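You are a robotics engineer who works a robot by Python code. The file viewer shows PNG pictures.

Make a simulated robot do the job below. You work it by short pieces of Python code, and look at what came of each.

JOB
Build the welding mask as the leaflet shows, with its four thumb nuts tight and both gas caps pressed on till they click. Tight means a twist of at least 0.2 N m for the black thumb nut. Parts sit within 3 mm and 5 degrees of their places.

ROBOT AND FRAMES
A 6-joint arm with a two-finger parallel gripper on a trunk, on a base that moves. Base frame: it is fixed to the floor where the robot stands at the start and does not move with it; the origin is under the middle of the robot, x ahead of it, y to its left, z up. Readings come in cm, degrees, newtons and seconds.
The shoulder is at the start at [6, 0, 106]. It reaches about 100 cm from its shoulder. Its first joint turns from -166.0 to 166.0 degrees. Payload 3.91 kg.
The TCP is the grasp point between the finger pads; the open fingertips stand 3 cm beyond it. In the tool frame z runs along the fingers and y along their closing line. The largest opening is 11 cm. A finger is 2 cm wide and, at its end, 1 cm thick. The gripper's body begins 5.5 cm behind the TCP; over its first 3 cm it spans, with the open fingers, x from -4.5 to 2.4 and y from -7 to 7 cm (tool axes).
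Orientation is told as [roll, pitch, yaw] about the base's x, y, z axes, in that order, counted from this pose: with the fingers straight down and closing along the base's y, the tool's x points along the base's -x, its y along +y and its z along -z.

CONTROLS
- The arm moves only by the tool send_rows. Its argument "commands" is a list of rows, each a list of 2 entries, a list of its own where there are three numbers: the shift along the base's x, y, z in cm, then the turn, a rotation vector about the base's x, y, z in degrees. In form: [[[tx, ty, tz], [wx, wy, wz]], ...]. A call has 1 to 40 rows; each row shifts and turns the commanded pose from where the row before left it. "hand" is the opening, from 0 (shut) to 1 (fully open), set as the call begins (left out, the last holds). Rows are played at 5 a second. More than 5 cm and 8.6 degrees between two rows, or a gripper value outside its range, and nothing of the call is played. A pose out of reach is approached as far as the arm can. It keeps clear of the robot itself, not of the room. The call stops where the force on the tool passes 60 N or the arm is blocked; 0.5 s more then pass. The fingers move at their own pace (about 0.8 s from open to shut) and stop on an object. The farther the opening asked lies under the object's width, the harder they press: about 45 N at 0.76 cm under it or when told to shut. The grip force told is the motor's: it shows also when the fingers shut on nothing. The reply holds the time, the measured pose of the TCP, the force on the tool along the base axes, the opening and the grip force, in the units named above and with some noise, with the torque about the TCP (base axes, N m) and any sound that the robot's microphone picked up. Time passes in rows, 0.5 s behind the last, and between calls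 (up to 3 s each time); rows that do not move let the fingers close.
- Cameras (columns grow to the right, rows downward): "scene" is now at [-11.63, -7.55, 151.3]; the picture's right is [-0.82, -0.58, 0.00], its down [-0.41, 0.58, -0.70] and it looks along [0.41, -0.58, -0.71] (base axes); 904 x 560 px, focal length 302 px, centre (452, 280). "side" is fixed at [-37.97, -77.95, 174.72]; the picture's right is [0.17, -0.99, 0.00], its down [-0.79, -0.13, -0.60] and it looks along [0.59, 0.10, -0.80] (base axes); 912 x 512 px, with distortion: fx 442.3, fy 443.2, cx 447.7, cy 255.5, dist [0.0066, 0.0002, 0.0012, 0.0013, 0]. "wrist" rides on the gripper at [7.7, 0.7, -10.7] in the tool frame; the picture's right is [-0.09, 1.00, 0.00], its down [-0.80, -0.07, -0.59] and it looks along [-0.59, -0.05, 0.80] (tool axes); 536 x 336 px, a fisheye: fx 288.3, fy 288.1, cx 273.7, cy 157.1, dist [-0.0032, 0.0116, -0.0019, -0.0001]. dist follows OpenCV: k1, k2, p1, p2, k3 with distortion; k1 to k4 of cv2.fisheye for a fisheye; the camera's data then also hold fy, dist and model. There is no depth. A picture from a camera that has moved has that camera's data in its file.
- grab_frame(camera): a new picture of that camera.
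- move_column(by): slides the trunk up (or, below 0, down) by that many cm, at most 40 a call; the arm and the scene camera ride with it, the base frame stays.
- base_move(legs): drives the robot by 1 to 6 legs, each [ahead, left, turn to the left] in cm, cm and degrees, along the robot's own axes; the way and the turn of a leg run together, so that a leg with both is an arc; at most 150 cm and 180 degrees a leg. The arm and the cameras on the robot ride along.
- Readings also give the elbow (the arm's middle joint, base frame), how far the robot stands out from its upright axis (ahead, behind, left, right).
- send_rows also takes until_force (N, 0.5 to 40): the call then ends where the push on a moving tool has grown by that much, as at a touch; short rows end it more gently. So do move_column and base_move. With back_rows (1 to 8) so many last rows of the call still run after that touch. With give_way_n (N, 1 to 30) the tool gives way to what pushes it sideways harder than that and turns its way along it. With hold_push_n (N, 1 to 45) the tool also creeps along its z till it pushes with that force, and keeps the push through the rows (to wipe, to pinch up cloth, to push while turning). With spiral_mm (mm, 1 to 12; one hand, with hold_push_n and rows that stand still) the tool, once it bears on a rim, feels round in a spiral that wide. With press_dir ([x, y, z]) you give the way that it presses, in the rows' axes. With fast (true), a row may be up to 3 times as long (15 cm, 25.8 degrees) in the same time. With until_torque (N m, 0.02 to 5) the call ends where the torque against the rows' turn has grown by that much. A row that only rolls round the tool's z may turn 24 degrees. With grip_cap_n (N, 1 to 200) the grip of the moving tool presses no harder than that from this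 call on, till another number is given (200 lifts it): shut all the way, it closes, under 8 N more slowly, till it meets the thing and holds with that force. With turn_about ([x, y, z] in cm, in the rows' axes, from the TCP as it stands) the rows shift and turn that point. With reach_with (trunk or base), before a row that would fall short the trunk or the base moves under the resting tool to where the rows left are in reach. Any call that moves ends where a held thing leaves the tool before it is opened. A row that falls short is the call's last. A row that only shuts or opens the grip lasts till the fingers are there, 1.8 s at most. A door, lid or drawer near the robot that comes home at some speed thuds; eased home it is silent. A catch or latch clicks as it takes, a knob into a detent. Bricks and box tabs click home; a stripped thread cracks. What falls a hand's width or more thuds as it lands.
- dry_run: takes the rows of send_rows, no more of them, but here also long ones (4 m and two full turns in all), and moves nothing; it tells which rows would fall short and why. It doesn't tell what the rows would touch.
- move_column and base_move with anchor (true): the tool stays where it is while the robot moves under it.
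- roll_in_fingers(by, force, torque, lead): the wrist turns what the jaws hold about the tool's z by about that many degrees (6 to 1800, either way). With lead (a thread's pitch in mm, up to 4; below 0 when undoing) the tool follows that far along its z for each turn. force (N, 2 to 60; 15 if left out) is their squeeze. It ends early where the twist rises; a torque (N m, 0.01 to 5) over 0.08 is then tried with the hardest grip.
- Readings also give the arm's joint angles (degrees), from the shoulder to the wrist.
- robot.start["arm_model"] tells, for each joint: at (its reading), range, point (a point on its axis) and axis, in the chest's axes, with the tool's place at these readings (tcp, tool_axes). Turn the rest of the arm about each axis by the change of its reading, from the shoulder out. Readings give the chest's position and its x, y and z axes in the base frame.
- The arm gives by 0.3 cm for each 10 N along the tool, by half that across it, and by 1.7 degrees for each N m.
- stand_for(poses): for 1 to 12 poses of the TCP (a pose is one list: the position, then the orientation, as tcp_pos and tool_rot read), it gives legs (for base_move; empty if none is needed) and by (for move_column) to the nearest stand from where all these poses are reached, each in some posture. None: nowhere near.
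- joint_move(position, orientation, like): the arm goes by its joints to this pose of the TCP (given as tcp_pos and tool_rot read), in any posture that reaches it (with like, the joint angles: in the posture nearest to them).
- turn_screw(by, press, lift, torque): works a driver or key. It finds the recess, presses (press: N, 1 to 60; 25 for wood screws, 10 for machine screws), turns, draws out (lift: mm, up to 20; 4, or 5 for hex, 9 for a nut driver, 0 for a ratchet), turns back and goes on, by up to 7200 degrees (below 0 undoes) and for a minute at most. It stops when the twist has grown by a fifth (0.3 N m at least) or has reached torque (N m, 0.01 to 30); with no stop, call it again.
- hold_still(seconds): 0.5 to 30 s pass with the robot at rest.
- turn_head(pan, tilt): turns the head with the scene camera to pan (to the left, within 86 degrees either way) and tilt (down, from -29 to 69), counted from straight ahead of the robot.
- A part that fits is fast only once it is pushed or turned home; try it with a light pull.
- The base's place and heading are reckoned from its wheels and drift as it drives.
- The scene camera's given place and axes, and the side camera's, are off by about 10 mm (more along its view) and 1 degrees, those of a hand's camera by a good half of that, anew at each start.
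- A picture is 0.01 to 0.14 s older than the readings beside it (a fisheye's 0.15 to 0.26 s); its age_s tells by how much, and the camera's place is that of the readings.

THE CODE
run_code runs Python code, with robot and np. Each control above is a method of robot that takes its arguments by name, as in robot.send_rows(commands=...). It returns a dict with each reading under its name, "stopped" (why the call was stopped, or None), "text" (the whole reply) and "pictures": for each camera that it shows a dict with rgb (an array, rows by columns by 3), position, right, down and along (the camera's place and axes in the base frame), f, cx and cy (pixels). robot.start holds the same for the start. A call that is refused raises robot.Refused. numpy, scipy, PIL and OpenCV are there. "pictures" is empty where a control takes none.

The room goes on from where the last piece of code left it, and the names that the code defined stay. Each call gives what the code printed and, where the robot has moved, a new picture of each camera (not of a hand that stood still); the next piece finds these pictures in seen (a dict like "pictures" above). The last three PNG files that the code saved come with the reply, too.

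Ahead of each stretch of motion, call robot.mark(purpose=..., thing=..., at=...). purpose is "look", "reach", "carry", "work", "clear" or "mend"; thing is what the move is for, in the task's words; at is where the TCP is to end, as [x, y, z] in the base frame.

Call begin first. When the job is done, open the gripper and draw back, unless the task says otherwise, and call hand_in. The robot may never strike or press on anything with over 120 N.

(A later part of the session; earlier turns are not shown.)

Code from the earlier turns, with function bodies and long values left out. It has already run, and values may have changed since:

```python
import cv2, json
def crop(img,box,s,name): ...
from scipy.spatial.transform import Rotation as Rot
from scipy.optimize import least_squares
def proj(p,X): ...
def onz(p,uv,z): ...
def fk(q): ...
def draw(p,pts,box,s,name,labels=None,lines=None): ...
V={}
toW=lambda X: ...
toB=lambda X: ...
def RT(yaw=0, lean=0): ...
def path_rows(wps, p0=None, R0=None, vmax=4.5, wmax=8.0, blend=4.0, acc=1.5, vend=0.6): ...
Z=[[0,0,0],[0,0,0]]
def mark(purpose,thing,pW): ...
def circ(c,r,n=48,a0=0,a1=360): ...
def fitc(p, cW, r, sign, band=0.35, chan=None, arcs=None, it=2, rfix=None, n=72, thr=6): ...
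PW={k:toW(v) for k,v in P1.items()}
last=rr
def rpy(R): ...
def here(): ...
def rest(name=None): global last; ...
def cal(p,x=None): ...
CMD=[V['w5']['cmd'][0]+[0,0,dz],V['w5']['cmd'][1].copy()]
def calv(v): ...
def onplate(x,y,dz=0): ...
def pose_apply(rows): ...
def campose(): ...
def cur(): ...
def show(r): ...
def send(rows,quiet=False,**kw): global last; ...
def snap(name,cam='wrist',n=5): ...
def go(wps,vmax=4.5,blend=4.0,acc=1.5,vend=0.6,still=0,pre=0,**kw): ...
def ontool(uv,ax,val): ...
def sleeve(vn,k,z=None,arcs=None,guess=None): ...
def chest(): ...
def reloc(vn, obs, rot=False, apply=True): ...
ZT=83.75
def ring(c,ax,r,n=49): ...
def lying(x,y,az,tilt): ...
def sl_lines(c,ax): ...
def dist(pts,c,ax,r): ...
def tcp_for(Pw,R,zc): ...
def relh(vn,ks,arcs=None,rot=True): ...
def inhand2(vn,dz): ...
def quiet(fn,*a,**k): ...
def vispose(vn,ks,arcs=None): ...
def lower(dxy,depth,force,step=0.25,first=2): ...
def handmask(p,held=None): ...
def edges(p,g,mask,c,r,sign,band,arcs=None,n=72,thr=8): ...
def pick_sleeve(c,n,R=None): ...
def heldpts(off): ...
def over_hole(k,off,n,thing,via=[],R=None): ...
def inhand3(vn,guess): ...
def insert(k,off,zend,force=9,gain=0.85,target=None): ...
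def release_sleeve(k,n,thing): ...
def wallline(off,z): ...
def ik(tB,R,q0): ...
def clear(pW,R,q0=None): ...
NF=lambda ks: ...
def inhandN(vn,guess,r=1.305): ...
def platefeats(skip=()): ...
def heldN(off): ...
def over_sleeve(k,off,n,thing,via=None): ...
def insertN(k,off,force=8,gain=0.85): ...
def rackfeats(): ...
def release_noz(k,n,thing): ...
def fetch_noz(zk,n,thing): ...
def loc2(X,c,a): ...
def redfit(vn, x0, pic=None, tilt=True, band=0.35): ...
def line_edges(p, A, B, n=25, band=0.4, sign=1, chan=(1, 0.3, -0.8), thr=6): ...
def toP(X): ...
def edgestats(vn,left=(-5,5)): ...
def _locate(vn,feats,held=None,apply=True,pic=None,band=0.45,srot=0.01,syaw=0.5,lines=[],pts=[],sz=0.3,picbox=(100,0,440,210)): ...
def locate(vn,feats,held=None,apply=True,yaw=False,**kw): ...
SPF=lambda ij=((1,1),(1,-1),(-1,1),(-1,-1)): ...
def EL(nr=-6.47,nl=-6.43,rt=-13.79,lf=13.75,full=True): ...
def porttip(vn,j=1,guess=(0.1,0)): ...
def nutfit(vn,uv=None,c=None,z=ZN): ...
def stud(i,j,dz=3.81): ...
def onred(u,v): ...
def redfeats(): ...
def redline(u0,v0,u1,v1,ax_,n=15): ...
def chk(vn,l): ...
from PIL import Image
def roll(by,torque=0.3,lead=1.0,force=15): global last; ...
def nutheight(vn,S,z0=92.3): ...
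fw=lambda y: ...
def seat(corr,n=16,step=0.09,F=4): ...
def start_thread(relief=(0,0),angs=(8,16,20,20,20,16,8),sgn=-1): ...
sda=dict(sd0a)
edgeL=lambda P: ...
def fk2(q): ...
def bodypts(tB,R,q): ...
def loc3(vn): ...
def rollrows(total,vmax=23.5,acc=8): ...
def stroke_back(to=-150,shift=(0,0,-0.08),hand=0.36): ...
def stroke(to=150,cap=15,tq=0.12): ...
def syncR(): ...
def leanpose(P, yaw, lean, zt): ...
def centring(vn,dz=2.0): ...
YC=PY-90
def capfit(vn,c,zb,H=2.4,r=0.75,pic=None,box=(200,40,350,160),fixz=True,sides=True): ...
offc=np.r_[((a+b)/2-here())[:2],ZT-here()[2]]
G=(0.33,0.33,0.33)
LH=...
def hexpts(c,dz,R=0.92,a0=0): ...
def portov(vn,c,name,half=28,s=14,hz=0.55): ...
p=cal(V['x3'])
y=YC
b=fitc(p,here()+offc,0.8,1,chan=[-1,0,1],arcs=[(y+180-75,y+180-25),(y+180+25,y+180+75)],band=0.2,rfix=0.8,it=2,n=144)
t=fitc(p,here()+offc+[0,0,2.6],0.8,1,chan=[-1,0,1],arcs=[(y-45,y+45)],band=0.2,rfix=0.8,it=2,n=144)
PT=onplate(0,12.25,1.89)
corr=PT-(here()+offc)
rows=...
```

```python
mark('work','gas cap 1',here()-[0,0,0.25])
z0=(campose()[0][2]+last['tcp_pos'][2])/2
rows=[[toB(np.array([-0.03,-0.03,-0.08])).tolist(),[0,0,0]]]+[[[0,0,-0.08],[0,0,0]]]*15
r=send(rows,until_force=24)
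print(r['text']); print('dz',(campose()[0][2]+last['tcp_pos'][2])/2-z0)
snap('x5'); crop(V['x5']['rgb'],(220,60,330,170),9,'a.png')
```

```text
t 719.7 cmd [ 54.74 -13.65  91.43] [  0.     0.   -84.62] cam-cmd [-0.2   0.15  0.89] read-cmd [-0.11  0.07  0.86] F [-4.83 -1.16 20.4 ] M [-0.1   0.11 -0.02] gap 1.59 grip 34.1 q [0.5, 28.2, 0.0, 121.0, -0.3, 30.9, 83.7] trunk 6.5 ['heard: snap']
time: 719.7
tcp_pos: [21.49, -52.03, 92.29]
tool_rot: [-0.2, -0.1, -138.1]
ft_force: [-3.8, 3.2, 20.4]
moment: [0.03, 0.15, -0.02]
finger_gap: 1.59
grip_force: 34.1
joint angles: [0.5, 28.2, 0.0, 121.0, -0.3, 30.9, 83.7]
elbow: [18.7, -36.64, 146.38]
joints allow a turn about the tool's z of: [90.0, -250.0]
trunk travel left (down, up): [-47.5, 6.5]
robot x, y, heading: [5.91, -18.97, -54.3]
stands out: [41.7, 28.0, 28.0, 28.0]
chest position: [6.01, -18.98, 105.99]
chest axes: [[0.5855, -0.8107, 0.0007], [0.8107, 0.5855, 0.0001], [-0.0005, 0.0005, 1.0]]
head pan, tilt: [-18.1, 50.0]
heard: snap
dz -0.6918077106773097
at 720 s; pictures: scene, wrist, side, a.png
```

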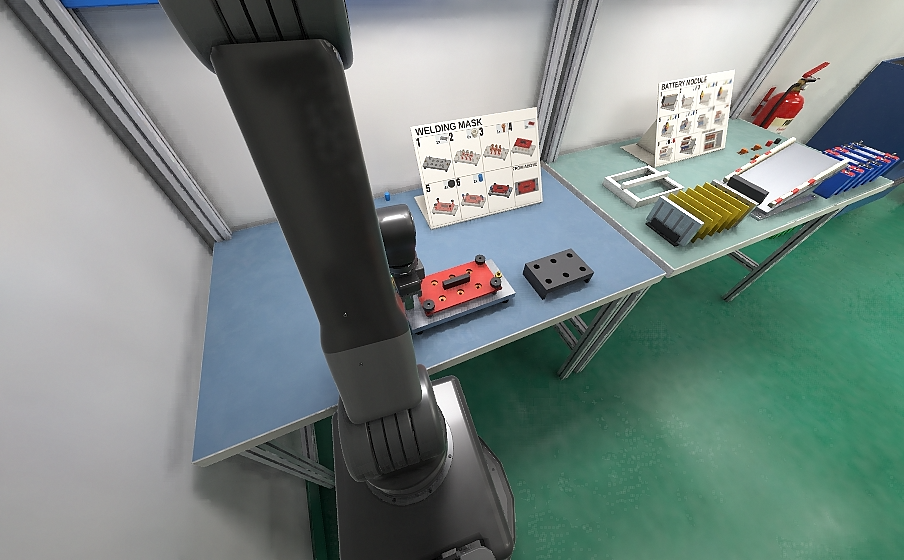

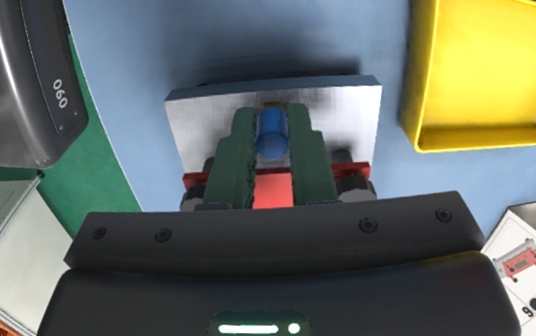

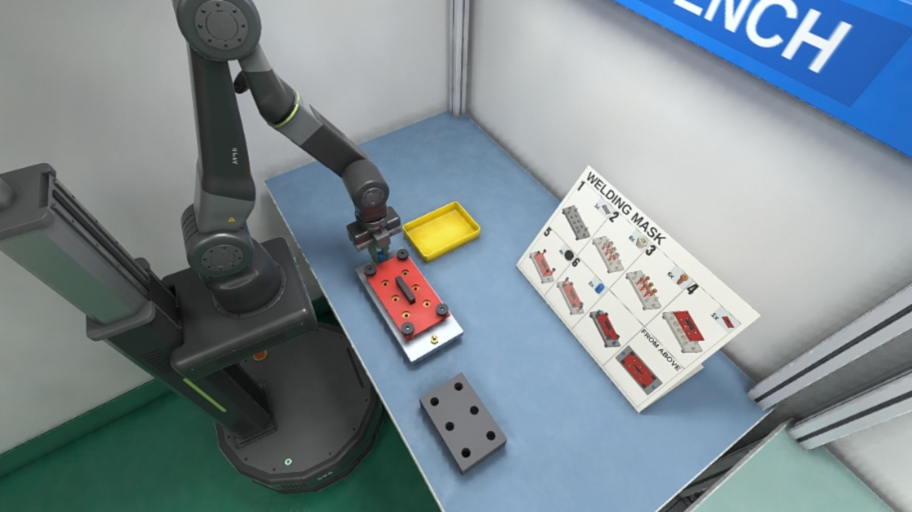

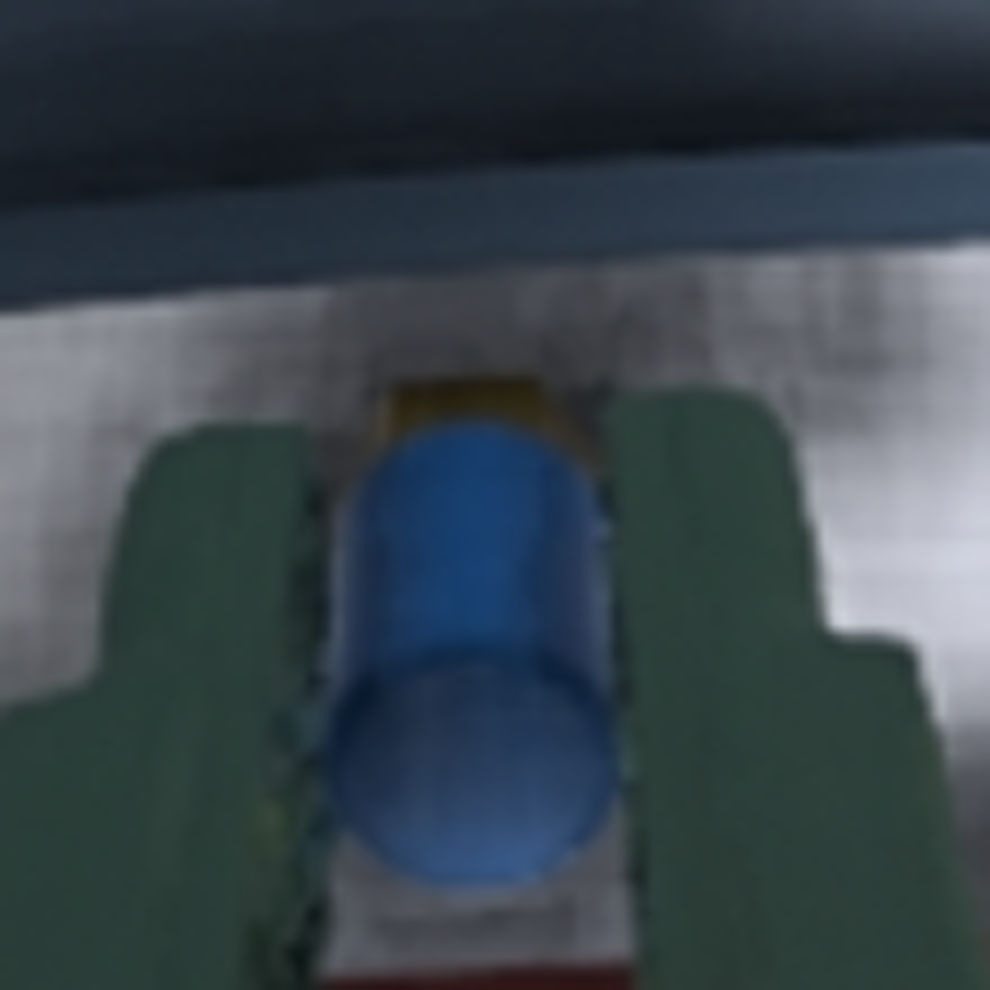

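```python
rest(); Fz=last['mean force'][2]; print(Fz)
up=Fz*0.03+0.10
r=send([[[0,0,up*0.45],[0,0,0]],[[0,0,up*0.35],[0,0,0]],[[0,0,up*0.2],[0,0,0]],Z,Z,Z])
print(r.get('mean force'))
snap('x6'); crop(V['x6']['rgb'],(220,60,330,170),9,'a.png')
```

```text
20.02
t 721.5 cmd [ 54.74 -13.65  92.13] [  0.     0.   -84.62] cam-cmd [-0.28  0.18  0.34] read-cmd [-0.11  0.07  0.17] F [-1.72 -2.33  0.6 ] M [-0.04  0.13  0.06] gap 1.58 grip 33.6 q [0.5, 28.1, 0.0, 121.1, -0.2, 31.1, 83.6] trunk 6.5 ['mean force: [-3.46, -0.03, 0.03]']
[-3.46, -0.03, 0.03]
at 722 s; pictures: scene, wrist, side, a.png
```

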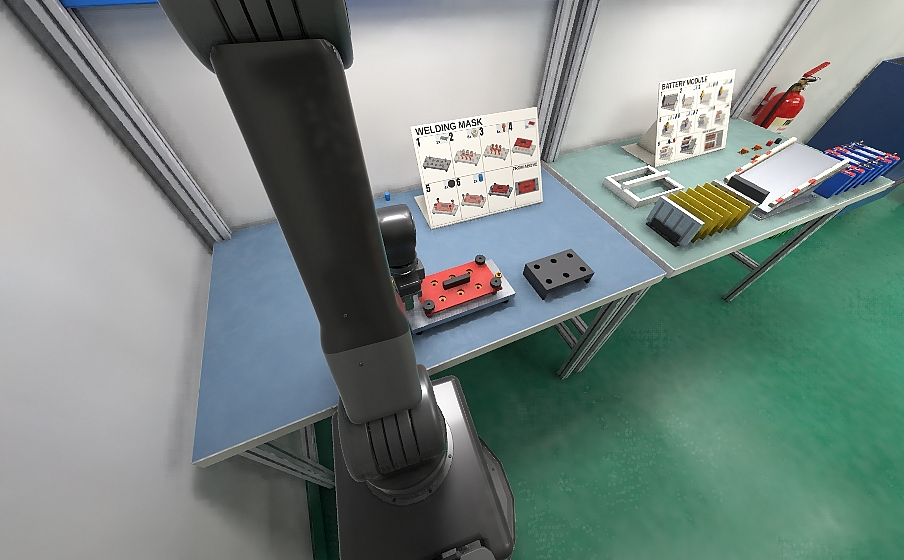

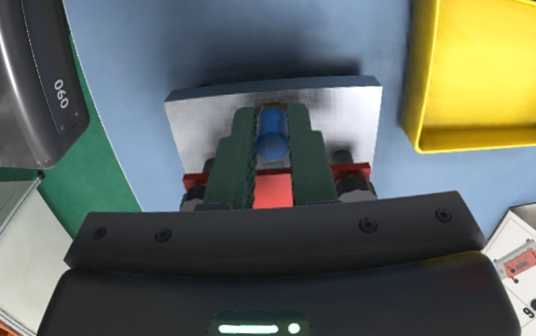

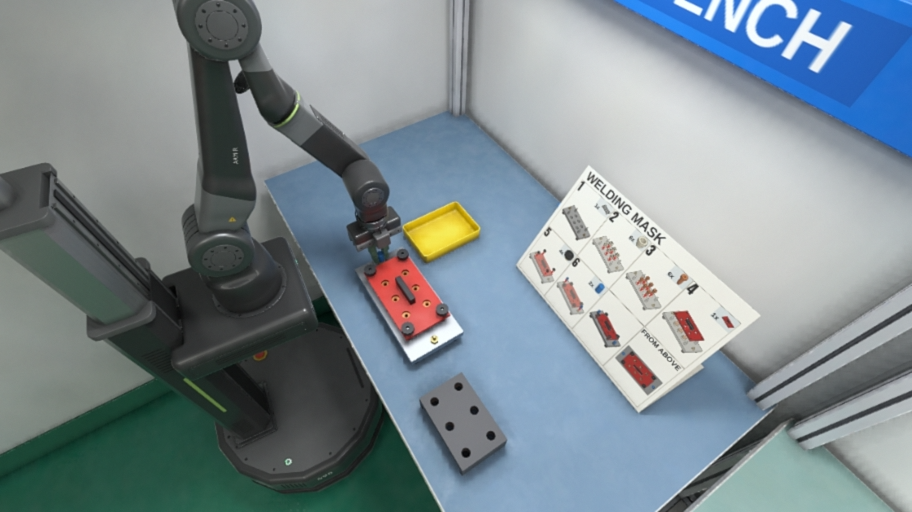

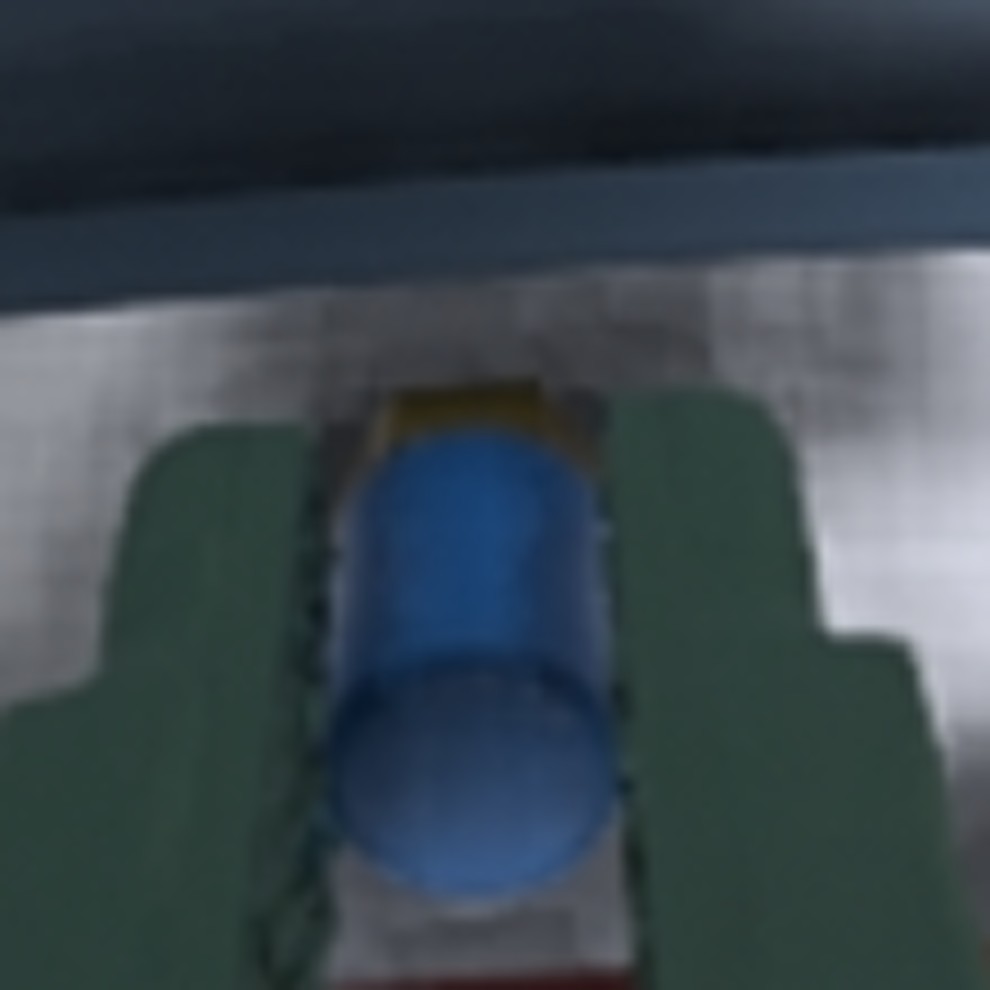

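```python
z0=last['tcp_pos'][2]
r=send([[[0,0,0.05],[0,0,0]]]*7,until_force=3.0)
print(r['stopped'],last['tcp_pos'][2]-z0)
rest('x7'); show(last)
Image.fromarray(np.hstack([cv2.resize(V[k]['rgb'][80:170,230:320],None,fx=8,fy=8,interpolation=cv2.INTER_CUBIC) for k in ['x6','x7']])).save('a.png')
```

```text
t 722.7 cmd [ 54.74 -13.65  92.13] [  0.     0.   -84.62] cam-cmd [-0.28  0.18  0.33] read-cmd [-0.11  0.07  0.17] F [-1.36  0.01  0.2 ] M [-0.05  0.1   0.  ] gap 1.58 grip 34.1 q [0.7, 28.1, 0.0, 121.1, 0.0, 31.1, 83.3] trunk 6.5 ["stopped in row 3: the force on the tool changed by as much as was asked; the commanded pose now lies on the row's line, as far along as the tool got"]
stopped in row 3: the force on the tool changed by as much as was asked; the commanded pose now lies on the row's line, as far along as the tool got 0.0
t 723.2 cmd [ 54.74 -13.65  92.13] [  0.     0.   -84.62] cam-cmd [-0.28  0.18  0.34] read-cmd [-0.12  0.06  0.17] F [-1.91  1.28 -0.6 ] M [0.02 0.12 0.04] gap 1.58 grip 34.3 q [0.7, 28.1, 0.0, 121.1, 0.1, 31.1, 83.2] trunk 6.5 ['mean force: [-0.8, 1.6, 0.84]']
at 723 s; pictures: scene, wrist, side, a.png
```

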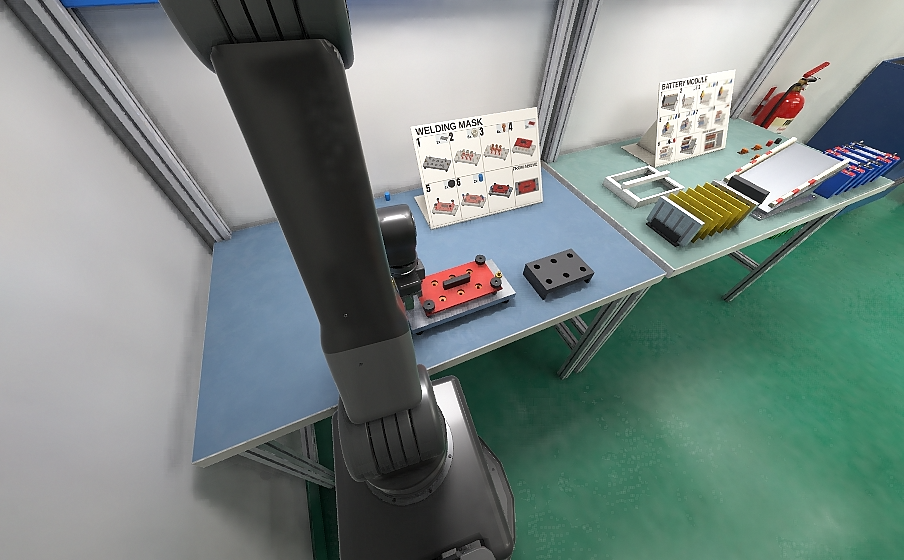

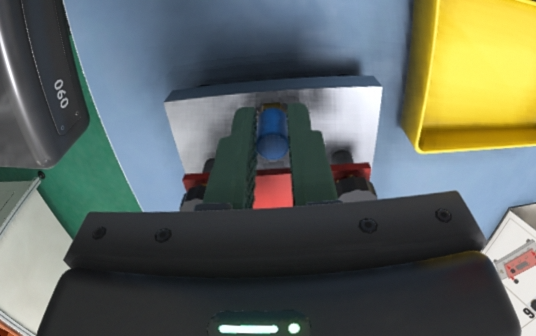

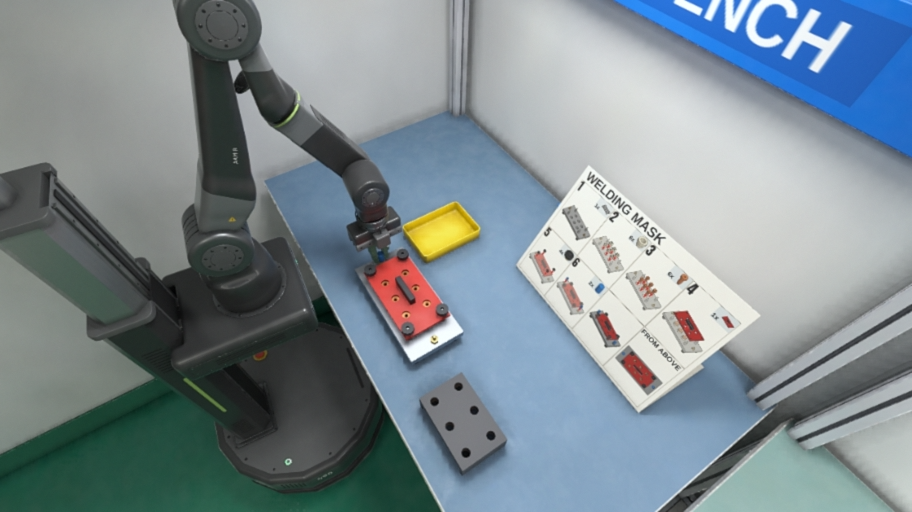

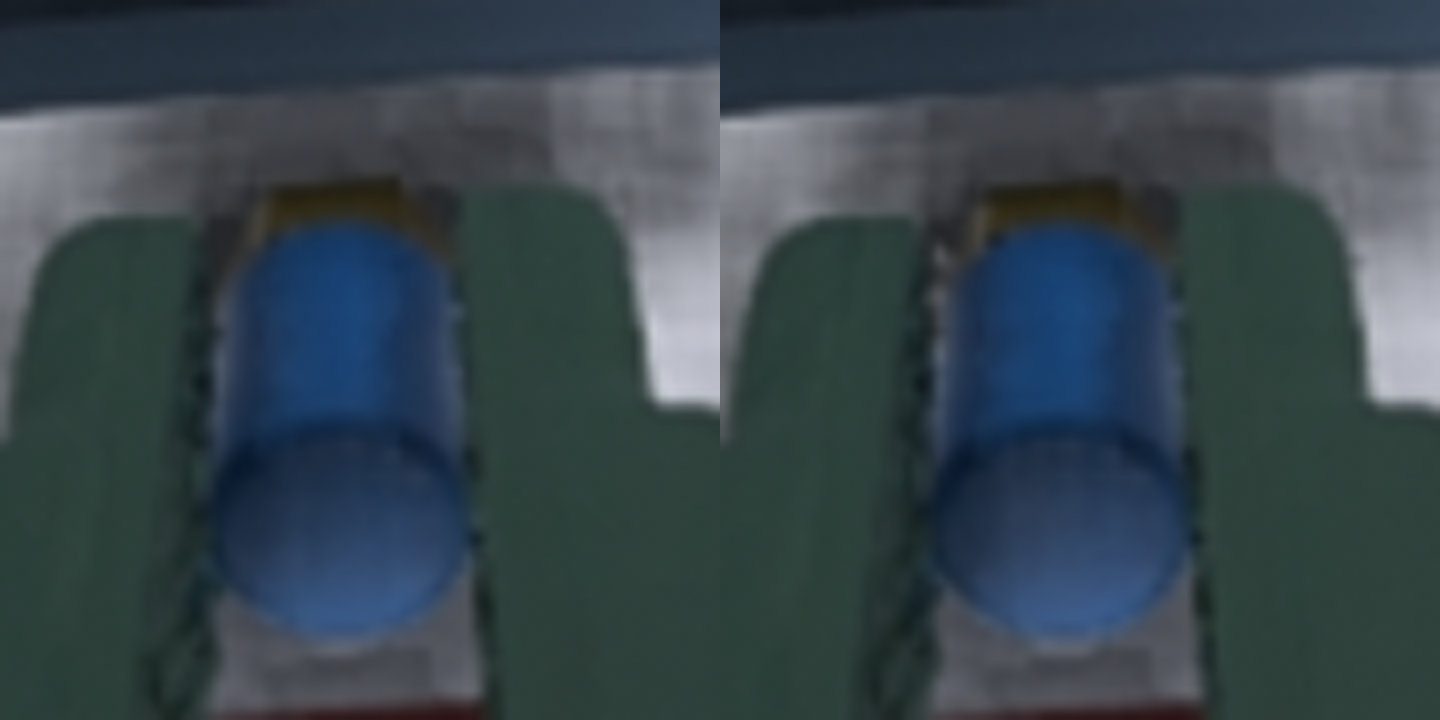

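```python
s9=V['sc9']
crop(s9['rgb'],(280,100,560,340),6,'a.png')
crop(V['sd9']['rgb'],(480,140,660,300),8,'b.png')
print(PW.keys() if hasattr(PW,'keys') else PW)
```

```text
dict_keys(['sA', 'sB', 'sC', 'sD', 'sE', 'sF', 'n1', 'n2', 'n3', 'n4', 'c1', 'r1', 'r2', 'r3', 'r4', 'h1', 'h2', 'h3', 'h4', 'h5', 'h6', 'z1', 'z2', 'z3', 'z4', 'z5', 'z6', 'p1', 'p2', 'p3', 'l1', 'l2', 'l3', 'l4', 'c2', 'sX'])
at 723 s; pictures: a.png, b.png
```

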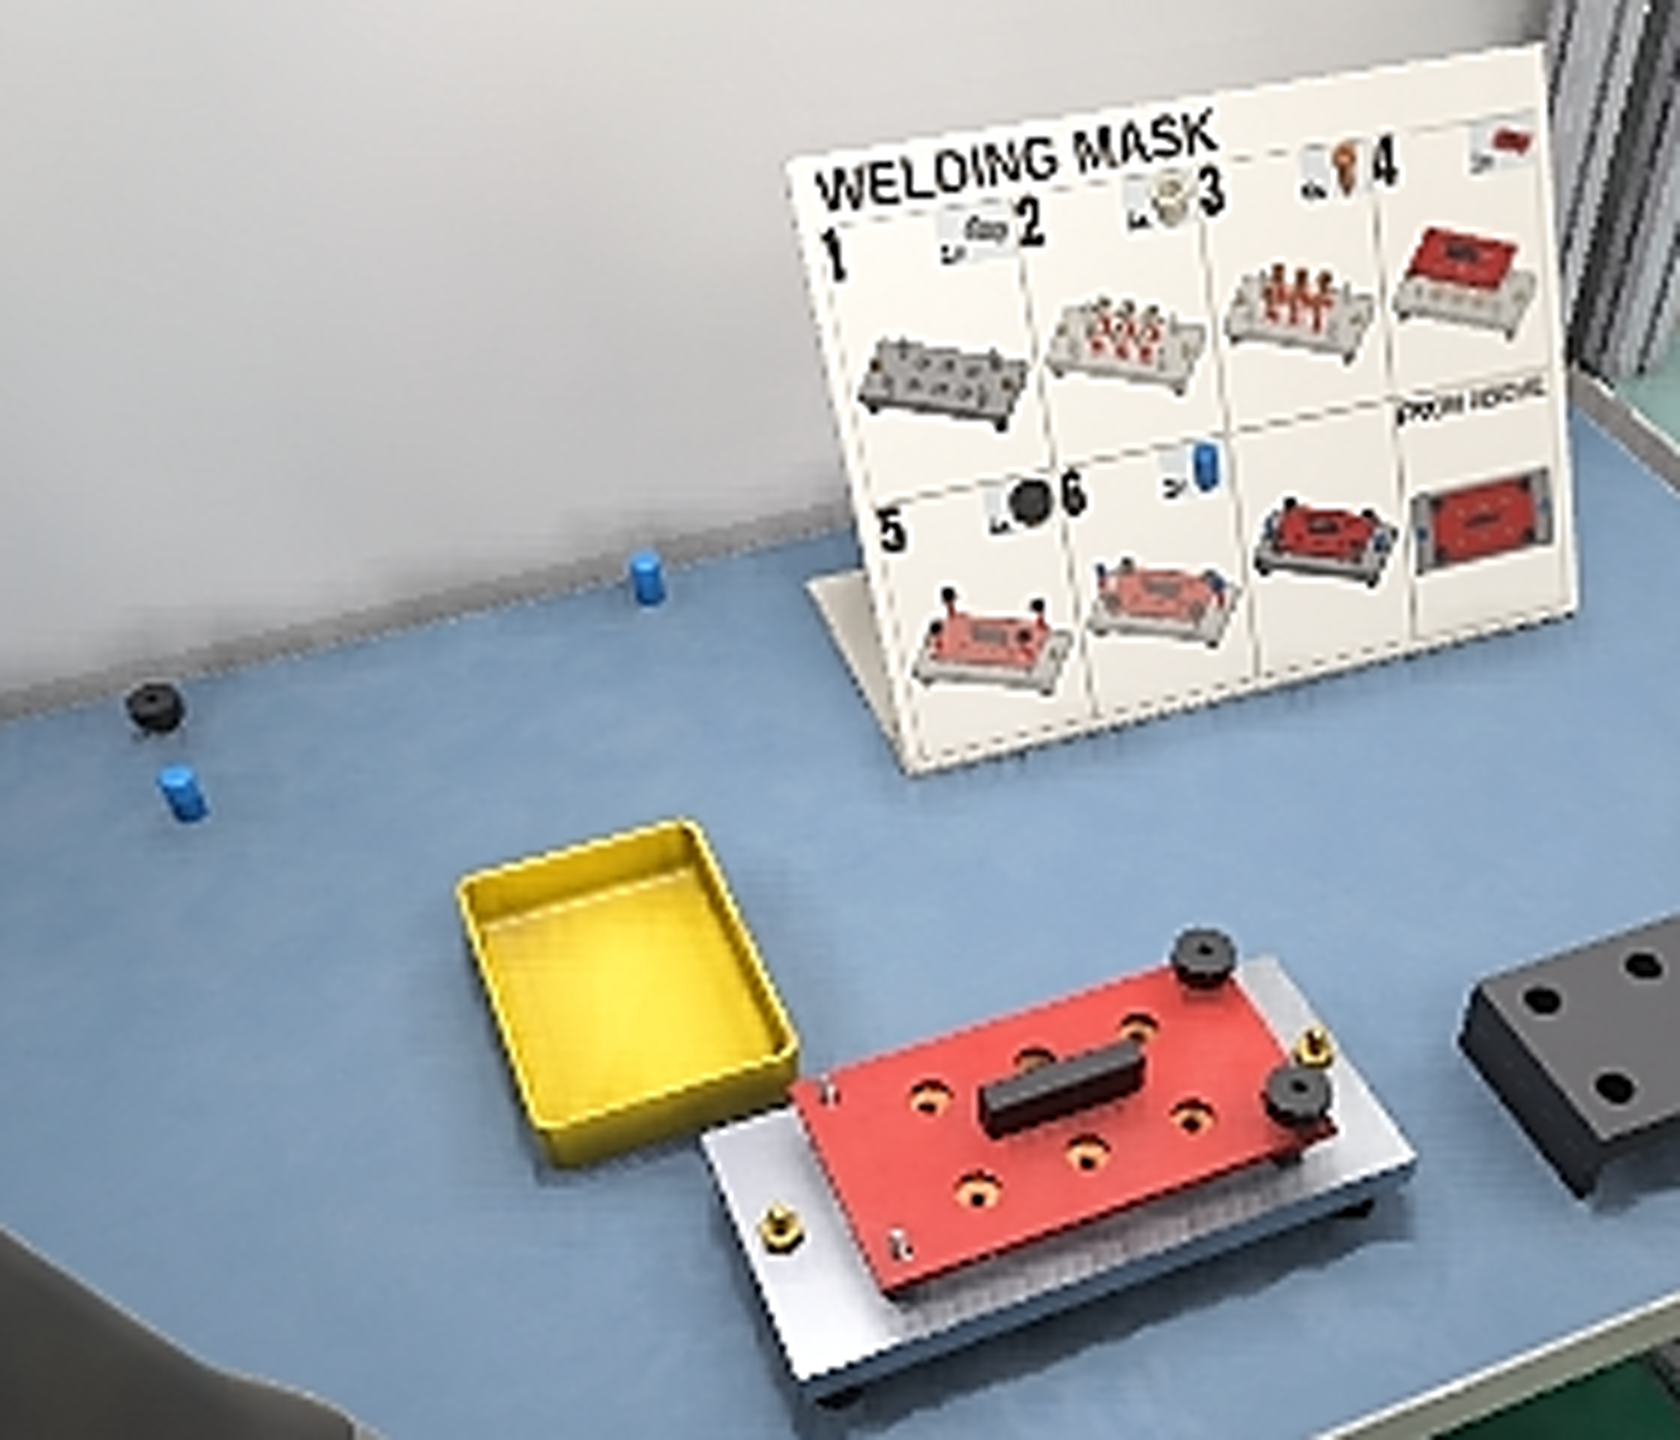

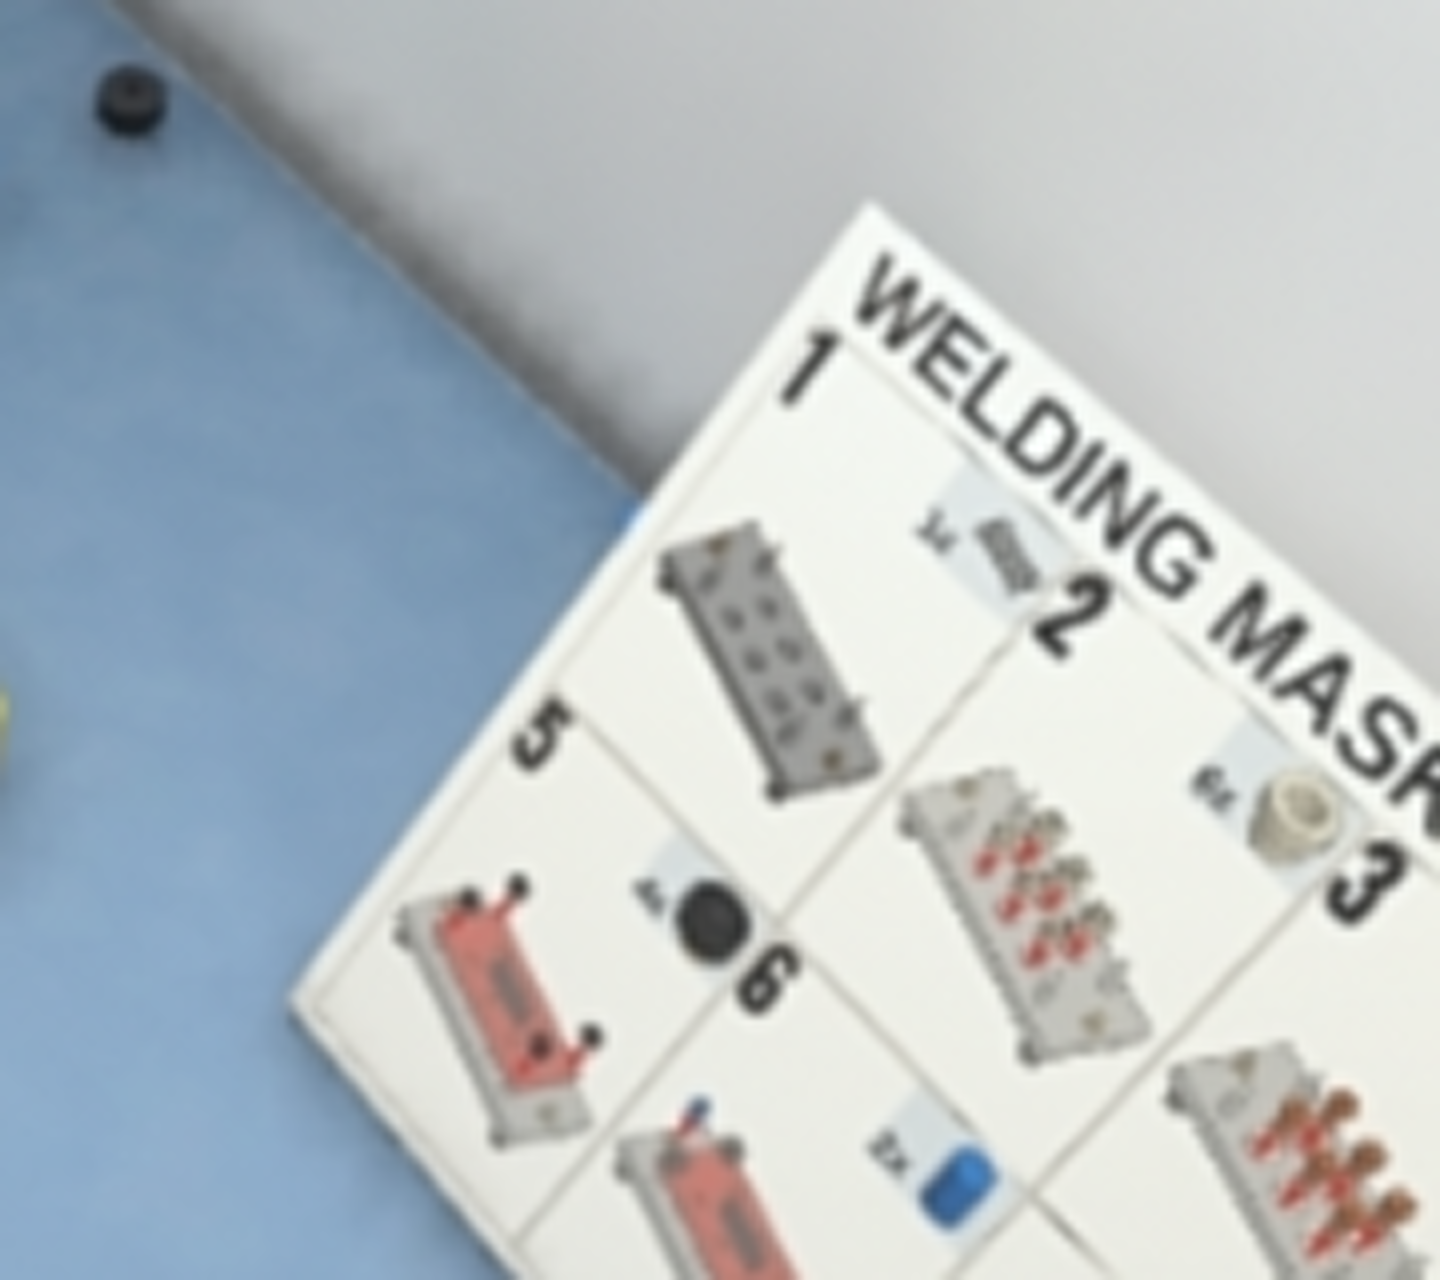

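```python
U=lambda u,v:np.array([280+u/6-0.42,100+v/6-0.42])
K=[(np.array([102.0,10.38,85.5]),U(151,698)),(np.array([93.75,9.2,86.4]),U(177,776)),(stud(1,-1,4.43),U(1205,950)),(stud(-1,-1,4.43),U(1299,1086)),
   (onplate(6.45,13.755),U(702,1135)),(onplate(-6.43,13.755),U(806,1383)),(onplate(-6.478,-13.757),U(1417,1157)),(onplate(6.45,-13.757),U(1268,953))]
def adj(p,x):
    q=dict(p); q['position']=np.array(p['position'])+x[:3]; Rr=Rot.from_rotvec(np.radians(x[3:]))
    for k in ('right','down','along'): q[k]=Rr.apply(p[k])
    return q
s=least_squares(lambda x:np.r_[np.concatenate([(proj(adj(s9,x),toB(X))[0]-u)/0.4 for X,u in K]),x[:3]/1.5,x[3:]/1.5],np.zeros(6)); s9a=adj(s9,s.x); print(s.x,np.abs(s.fun[:16]).max()*0.4)
C2W=toW(onz(s9a,U(646,561),86.4)); print('c2',C2W)
LBL=toW(onz(s9a,U(912,772),ZT+0.1)); LBK=toW(onz(s9a,U(806,583),ZT+0.3)); print('leaflet',LBL,LBK)
t=least_squares(lambda X:np.r_[proj(s9a,toB(X))[0]-U(788,160),proj(sda,toB(X))[0]-[480+870/8-0.44,140+200/8-0.44]],[100,-27,110]); LTL=t.x; print(LTL,t.fun,toW(onz(sda,(480+290/8-0.44,140+1000/8-0.44),ZT+0.2)))
print(toW(onz(cal(V['w1']),(4,127),ZT+0.3)))
def leafdist(P):
    # distance of points from the leaflet's left edge (segment), and how far left of it
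    d=LTL-LBL; t=np.clip((P-LBL)@d/(d@d),0,1); return np.linalg.norm(P-(LBL+np.outer(t,d)),axis=1).min()
def dense(tB,R):
    g=np.array([[x,y,z] for x in np.linspace(-2.7,2.7,5) for y in (-7.2,7.2) for z in np.linspace(-5.2,-11,5)]+[[x,y,z] for x in (6,10.5) for y in (-1.5,3) for z in (-9,-14)]); return toW(tB+g@R.T)
for yaw,lean in ((5,20),(5,25),(-5,25),(-10,25),(-5,30)):
    g,R=leanpose(np.r_[C2W[:2],85.4],yaw,lean,87.9); cl=clear(g,R); BP=bodypts(toB(g),R,cl[0])
    print(yaw,lean,g,cl[0],cl[1],cl[3],cl[4],'leaf',round(leafdist(dense(toB(g),R)),1),round(leafdist(BP['wrist']),1))
```

```text
[ 0.34 -1.88 -1.46  0.33  0.63  0.22] 0.5189337206882101
c2 [105.08 -17.53  86.4 ]
leaflet [ 85.26 -27.91  83.85] [103.45 -26.53  84.05]
[ 99.64 -26.95 110.42] [-0.41 -0.49 -0.09  0.5 ] [ 85.1  -27.5   83.95]
[105.84 -17.28  84.05]
5 20 [104.02 -17.62  87.9 ] [  3.51  73.96   0.    32.79   3.83  53.53 -10.82] 0.0 {'forearm': 4.8, 'wrist': 5.9, 'elbow': 34.7, 'body': 1.2, 'camera': 12.7, 'tips': 1.6} {'forearm': 103.1, 'wrist': 102.7, 'elbow': 115.8, 'body': 91.9, 'camera': 92.8, 'tips': 84.5} leaf 5.5 3.5
5 25 [103.75 -17.64  87.9 ] [  3.77  71.63   0.    38.84   5.55  44.94 -12.41] 0.0 {'forearm': 6.4, 'wrist': 7.8, 'elbow': 35.4, 'body': 2.0, 'camera': 13.5, 'tips': 1.7} {'forearm': 102.4, 'wrist': 101.8, 'elbow': 117.4, 'body': 91.5, 'camera': 91.6, 'tips': 84.5} leaf 4.9 3.3
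-5 25 [103.75 -17.41  87.9 ] [ 2.34 71.43  0.   40.6  -1.32 42.97  2.86] 0.0 {'forearm': 6.8, 'wrist': 7.8, 'elbow': 35.4, 'body': 1.6, 'camera': 12.8, 'tips': 1.1} {'forearm': 101.7, 'wrist': 102.1, 'elbow': 117.5, 'body': 91.5, 'camera': 91.6, 'tips': 84.5} leaf 4.8 5.5
-10 25 [103.77 -17.3   87.9 ] [ 1.66 71.51  0.   41.1  -4.87 42.68 10.64] 0.0 {'forearm': 6.9, 'wrist': 7.8, 'elbow': 35.4, 'body': 1.4, 'camera': 12.3, 'tips': 0.9} {'forearm': 101.1, 'wrist': 101.9, 'elbow': 117.5, 'body': 91.5, 'camera': 91.6, 'tips': 84.5} leaf 5.1 6.3
-5 30 [103.47 -17.39  87.9 ] [ 2.29 69.63  0.   46.34 -1.95 34.06  3.47] 0.0 {'forearm': 8.6, 'wrist': 9.7, 'elbow': 36.0, 'body': 2.5, 'camera': 13.5, 'tips': 1.2} {'forearm': 100.7, 'wrist': 101.2, 'elbow': 118.7, 'body': 91.1, 'camera': 90.4, 'tips': 84.6} leaf 4.5 5.7
at 723 s; pictures: none, as the robot has not moved
```

```python
p=here(); mark('clear','gas cap 1',p+[0,0,5])
send([Z],hand=0.27)
rest('x8'); crop(V['x8']['rgb'],(220,60,330,170),9,'b.png')
YN,LN=-5,25
g,R=leanpose(np.array([105.2,-17.45,85.45]),YN,LN,87.9); pre=g-4.5*toW(R[:,2])
mark('reach','gas cap 2',g)
wps=[(p+[0,0,5.5],None),(np.array([78,-14.5,98.]),RT(-35,10)),(pre-3.0*toW(R[:,2]),R),(pre,R)]
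rows=path_rows(wps,*cur(),blend=8.0,vend=0.5)
t,Rr=cur(); q=last['joint angles']; mins=[]
for r_ in rows:
    t=t+np.array(r_[0]); Rr=Rot.from_rotvec(np.radians(r_[1])).as_matrix()@Rr
    cl=clear(toW(t),Rr,q); q=cl[0]; BP=bodypts(t,Rr,q)
    print(np.round(toW(t),1),round(leafdist(dense(t,Rr)),1),round(leafdist(BP['wrist']),1),min(cl[3].values()),cl[4]['tips'],cl[4]['camera'])
print(robot.dry_run(commands=rows)['text'])
```

```text
t 723.9 cmd [ 54.74 -13.65  92.13] [  0.     0.   -84.62] cam-cmd [-0.07  0.29  0.15] read-cmd [0.04 0.21 0.12] F [ 0.44 -0.08 -0.1 ] M [ 0.01  0.   -0.04] gap 2.96 grip 0.0 q [0.4, 28.0, 0.0, 121.3, -0.2, 30.5, 83.7] trunk 6.5 ['mean force: [-1.48, 0.35, 0.32]']
[ 54.7 -13.7  93.6] 30.0 38.1 45.6 90.3 102.6
[ 55.1 -13.7  96.5] 31.0 39.1 45.2 93.2 105.5
[ 57.9 -13.8  97.7] 29.5 37.5 42.2 94.3 106.4
[ 61.6 -13.9  97.7] 27.2 34.7 38.5 94.3 106.2
[ 65.2 -14.   97.8] 25.2 32.1 34.9 94.3 105.9
[ 68.8 -14.2  97.9] 23.6 29.5 31.5 94.4 105.7
[ 72.5 -14.3  97.9] 22.2 26.9 28.3 94.4 105.4
[ 76.1 -14.5  97.8] 21.0 24.3 25.2 94.3 105.0
[ 80.1 -14.8  97.5] 16.9 21.6 21.9 94.1 104.3
[ 84.5 -15.2  97. ] 12.5 18.5 18.3 93.6 103.2
[ 88.9 -15.7  96.4] 8.2 15.4 14.8 92.9 101.9
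[ 93.3 -16.2  95.8] 4.5 12.2 11.2 92.3 100.6
[ 97.6 -16.7  95.1] 3.4 9.1 7.1 91.7 99.3
[100.8 -17.1  94.1] 3.2 6.7 4.0 90.8 97.9
[101.8 -17.2  92.4] 3.5 6.0 3.0 89.1 96.1
[102.  -17.2  92. ] 3.5 5.8 2.8 88.6 95.7
every row is in reach
at 724 s; pictures: scene, wrist, side, b.png
```

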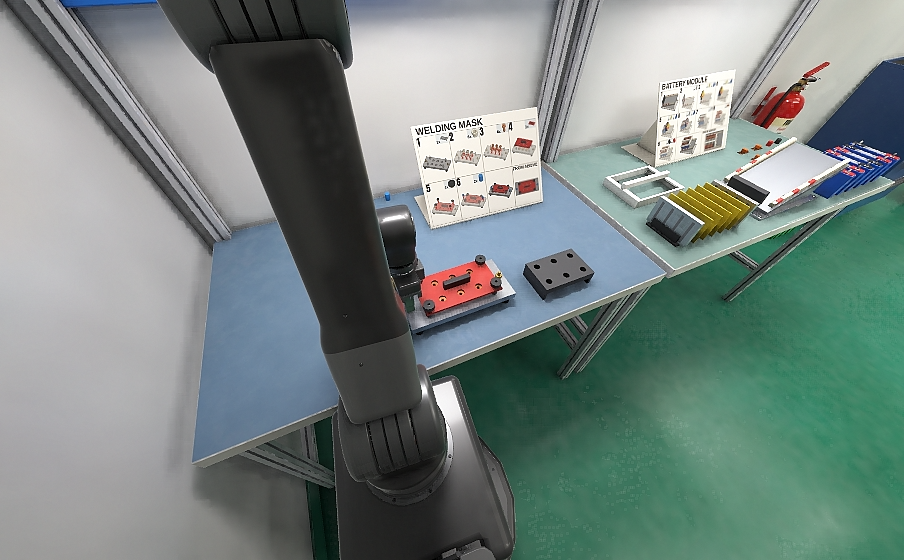

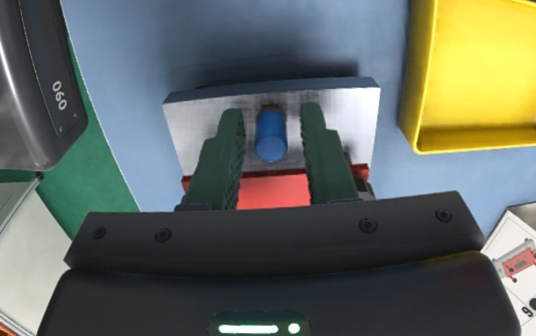

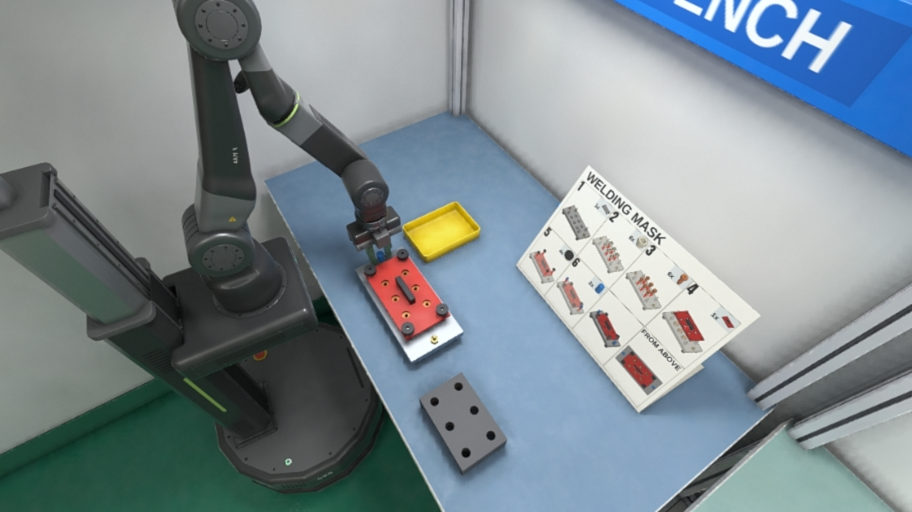

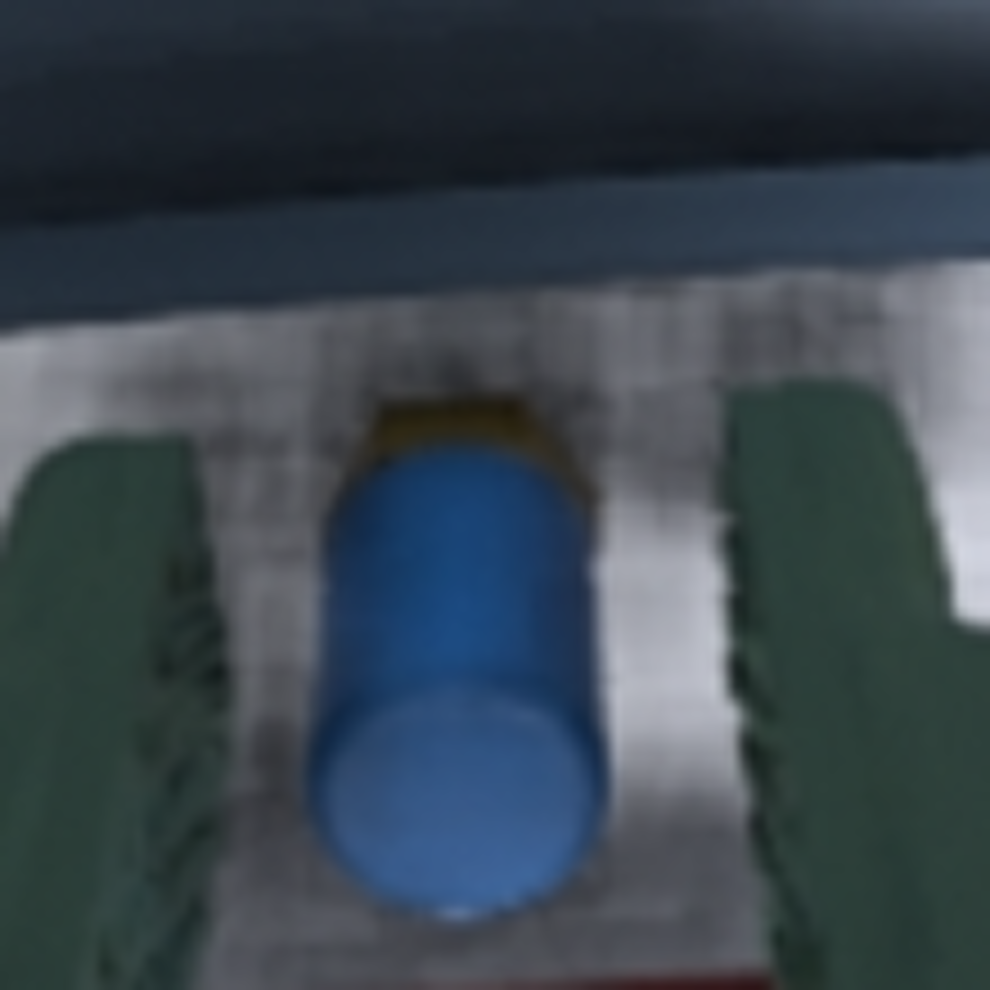

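```python
r=send(rows+[Z,Z]); rest('y1'); print(last['tool_rot'],rpy(campose()[1]))
crop(V['y1']['rgb'],(200,40,350,160),9,'a.png')
```

```text
t 728.5 cmd [102.   -17.17  91.98] [  0. -25.  -5.] cam-cmd [-0.21  0.05  0.13] read-cmd [-0.32 -0.05  0.09] F [-0.1  0.2 -0.3] M [-0.03  0.02  0.  ] gap 2.96 grip 0.0 q [2.2, 65.1, 0.0, 46.7, -1.6, 43.1, 3.3] trunk 6.5 ['mean force: [0.01, 0.06, -0.26]']
[-0.1, -25.0, -58.9] [  0.06 -25.04  -5.4 ]
at 729 s; pictures: scene, wrist, side, a.png
```

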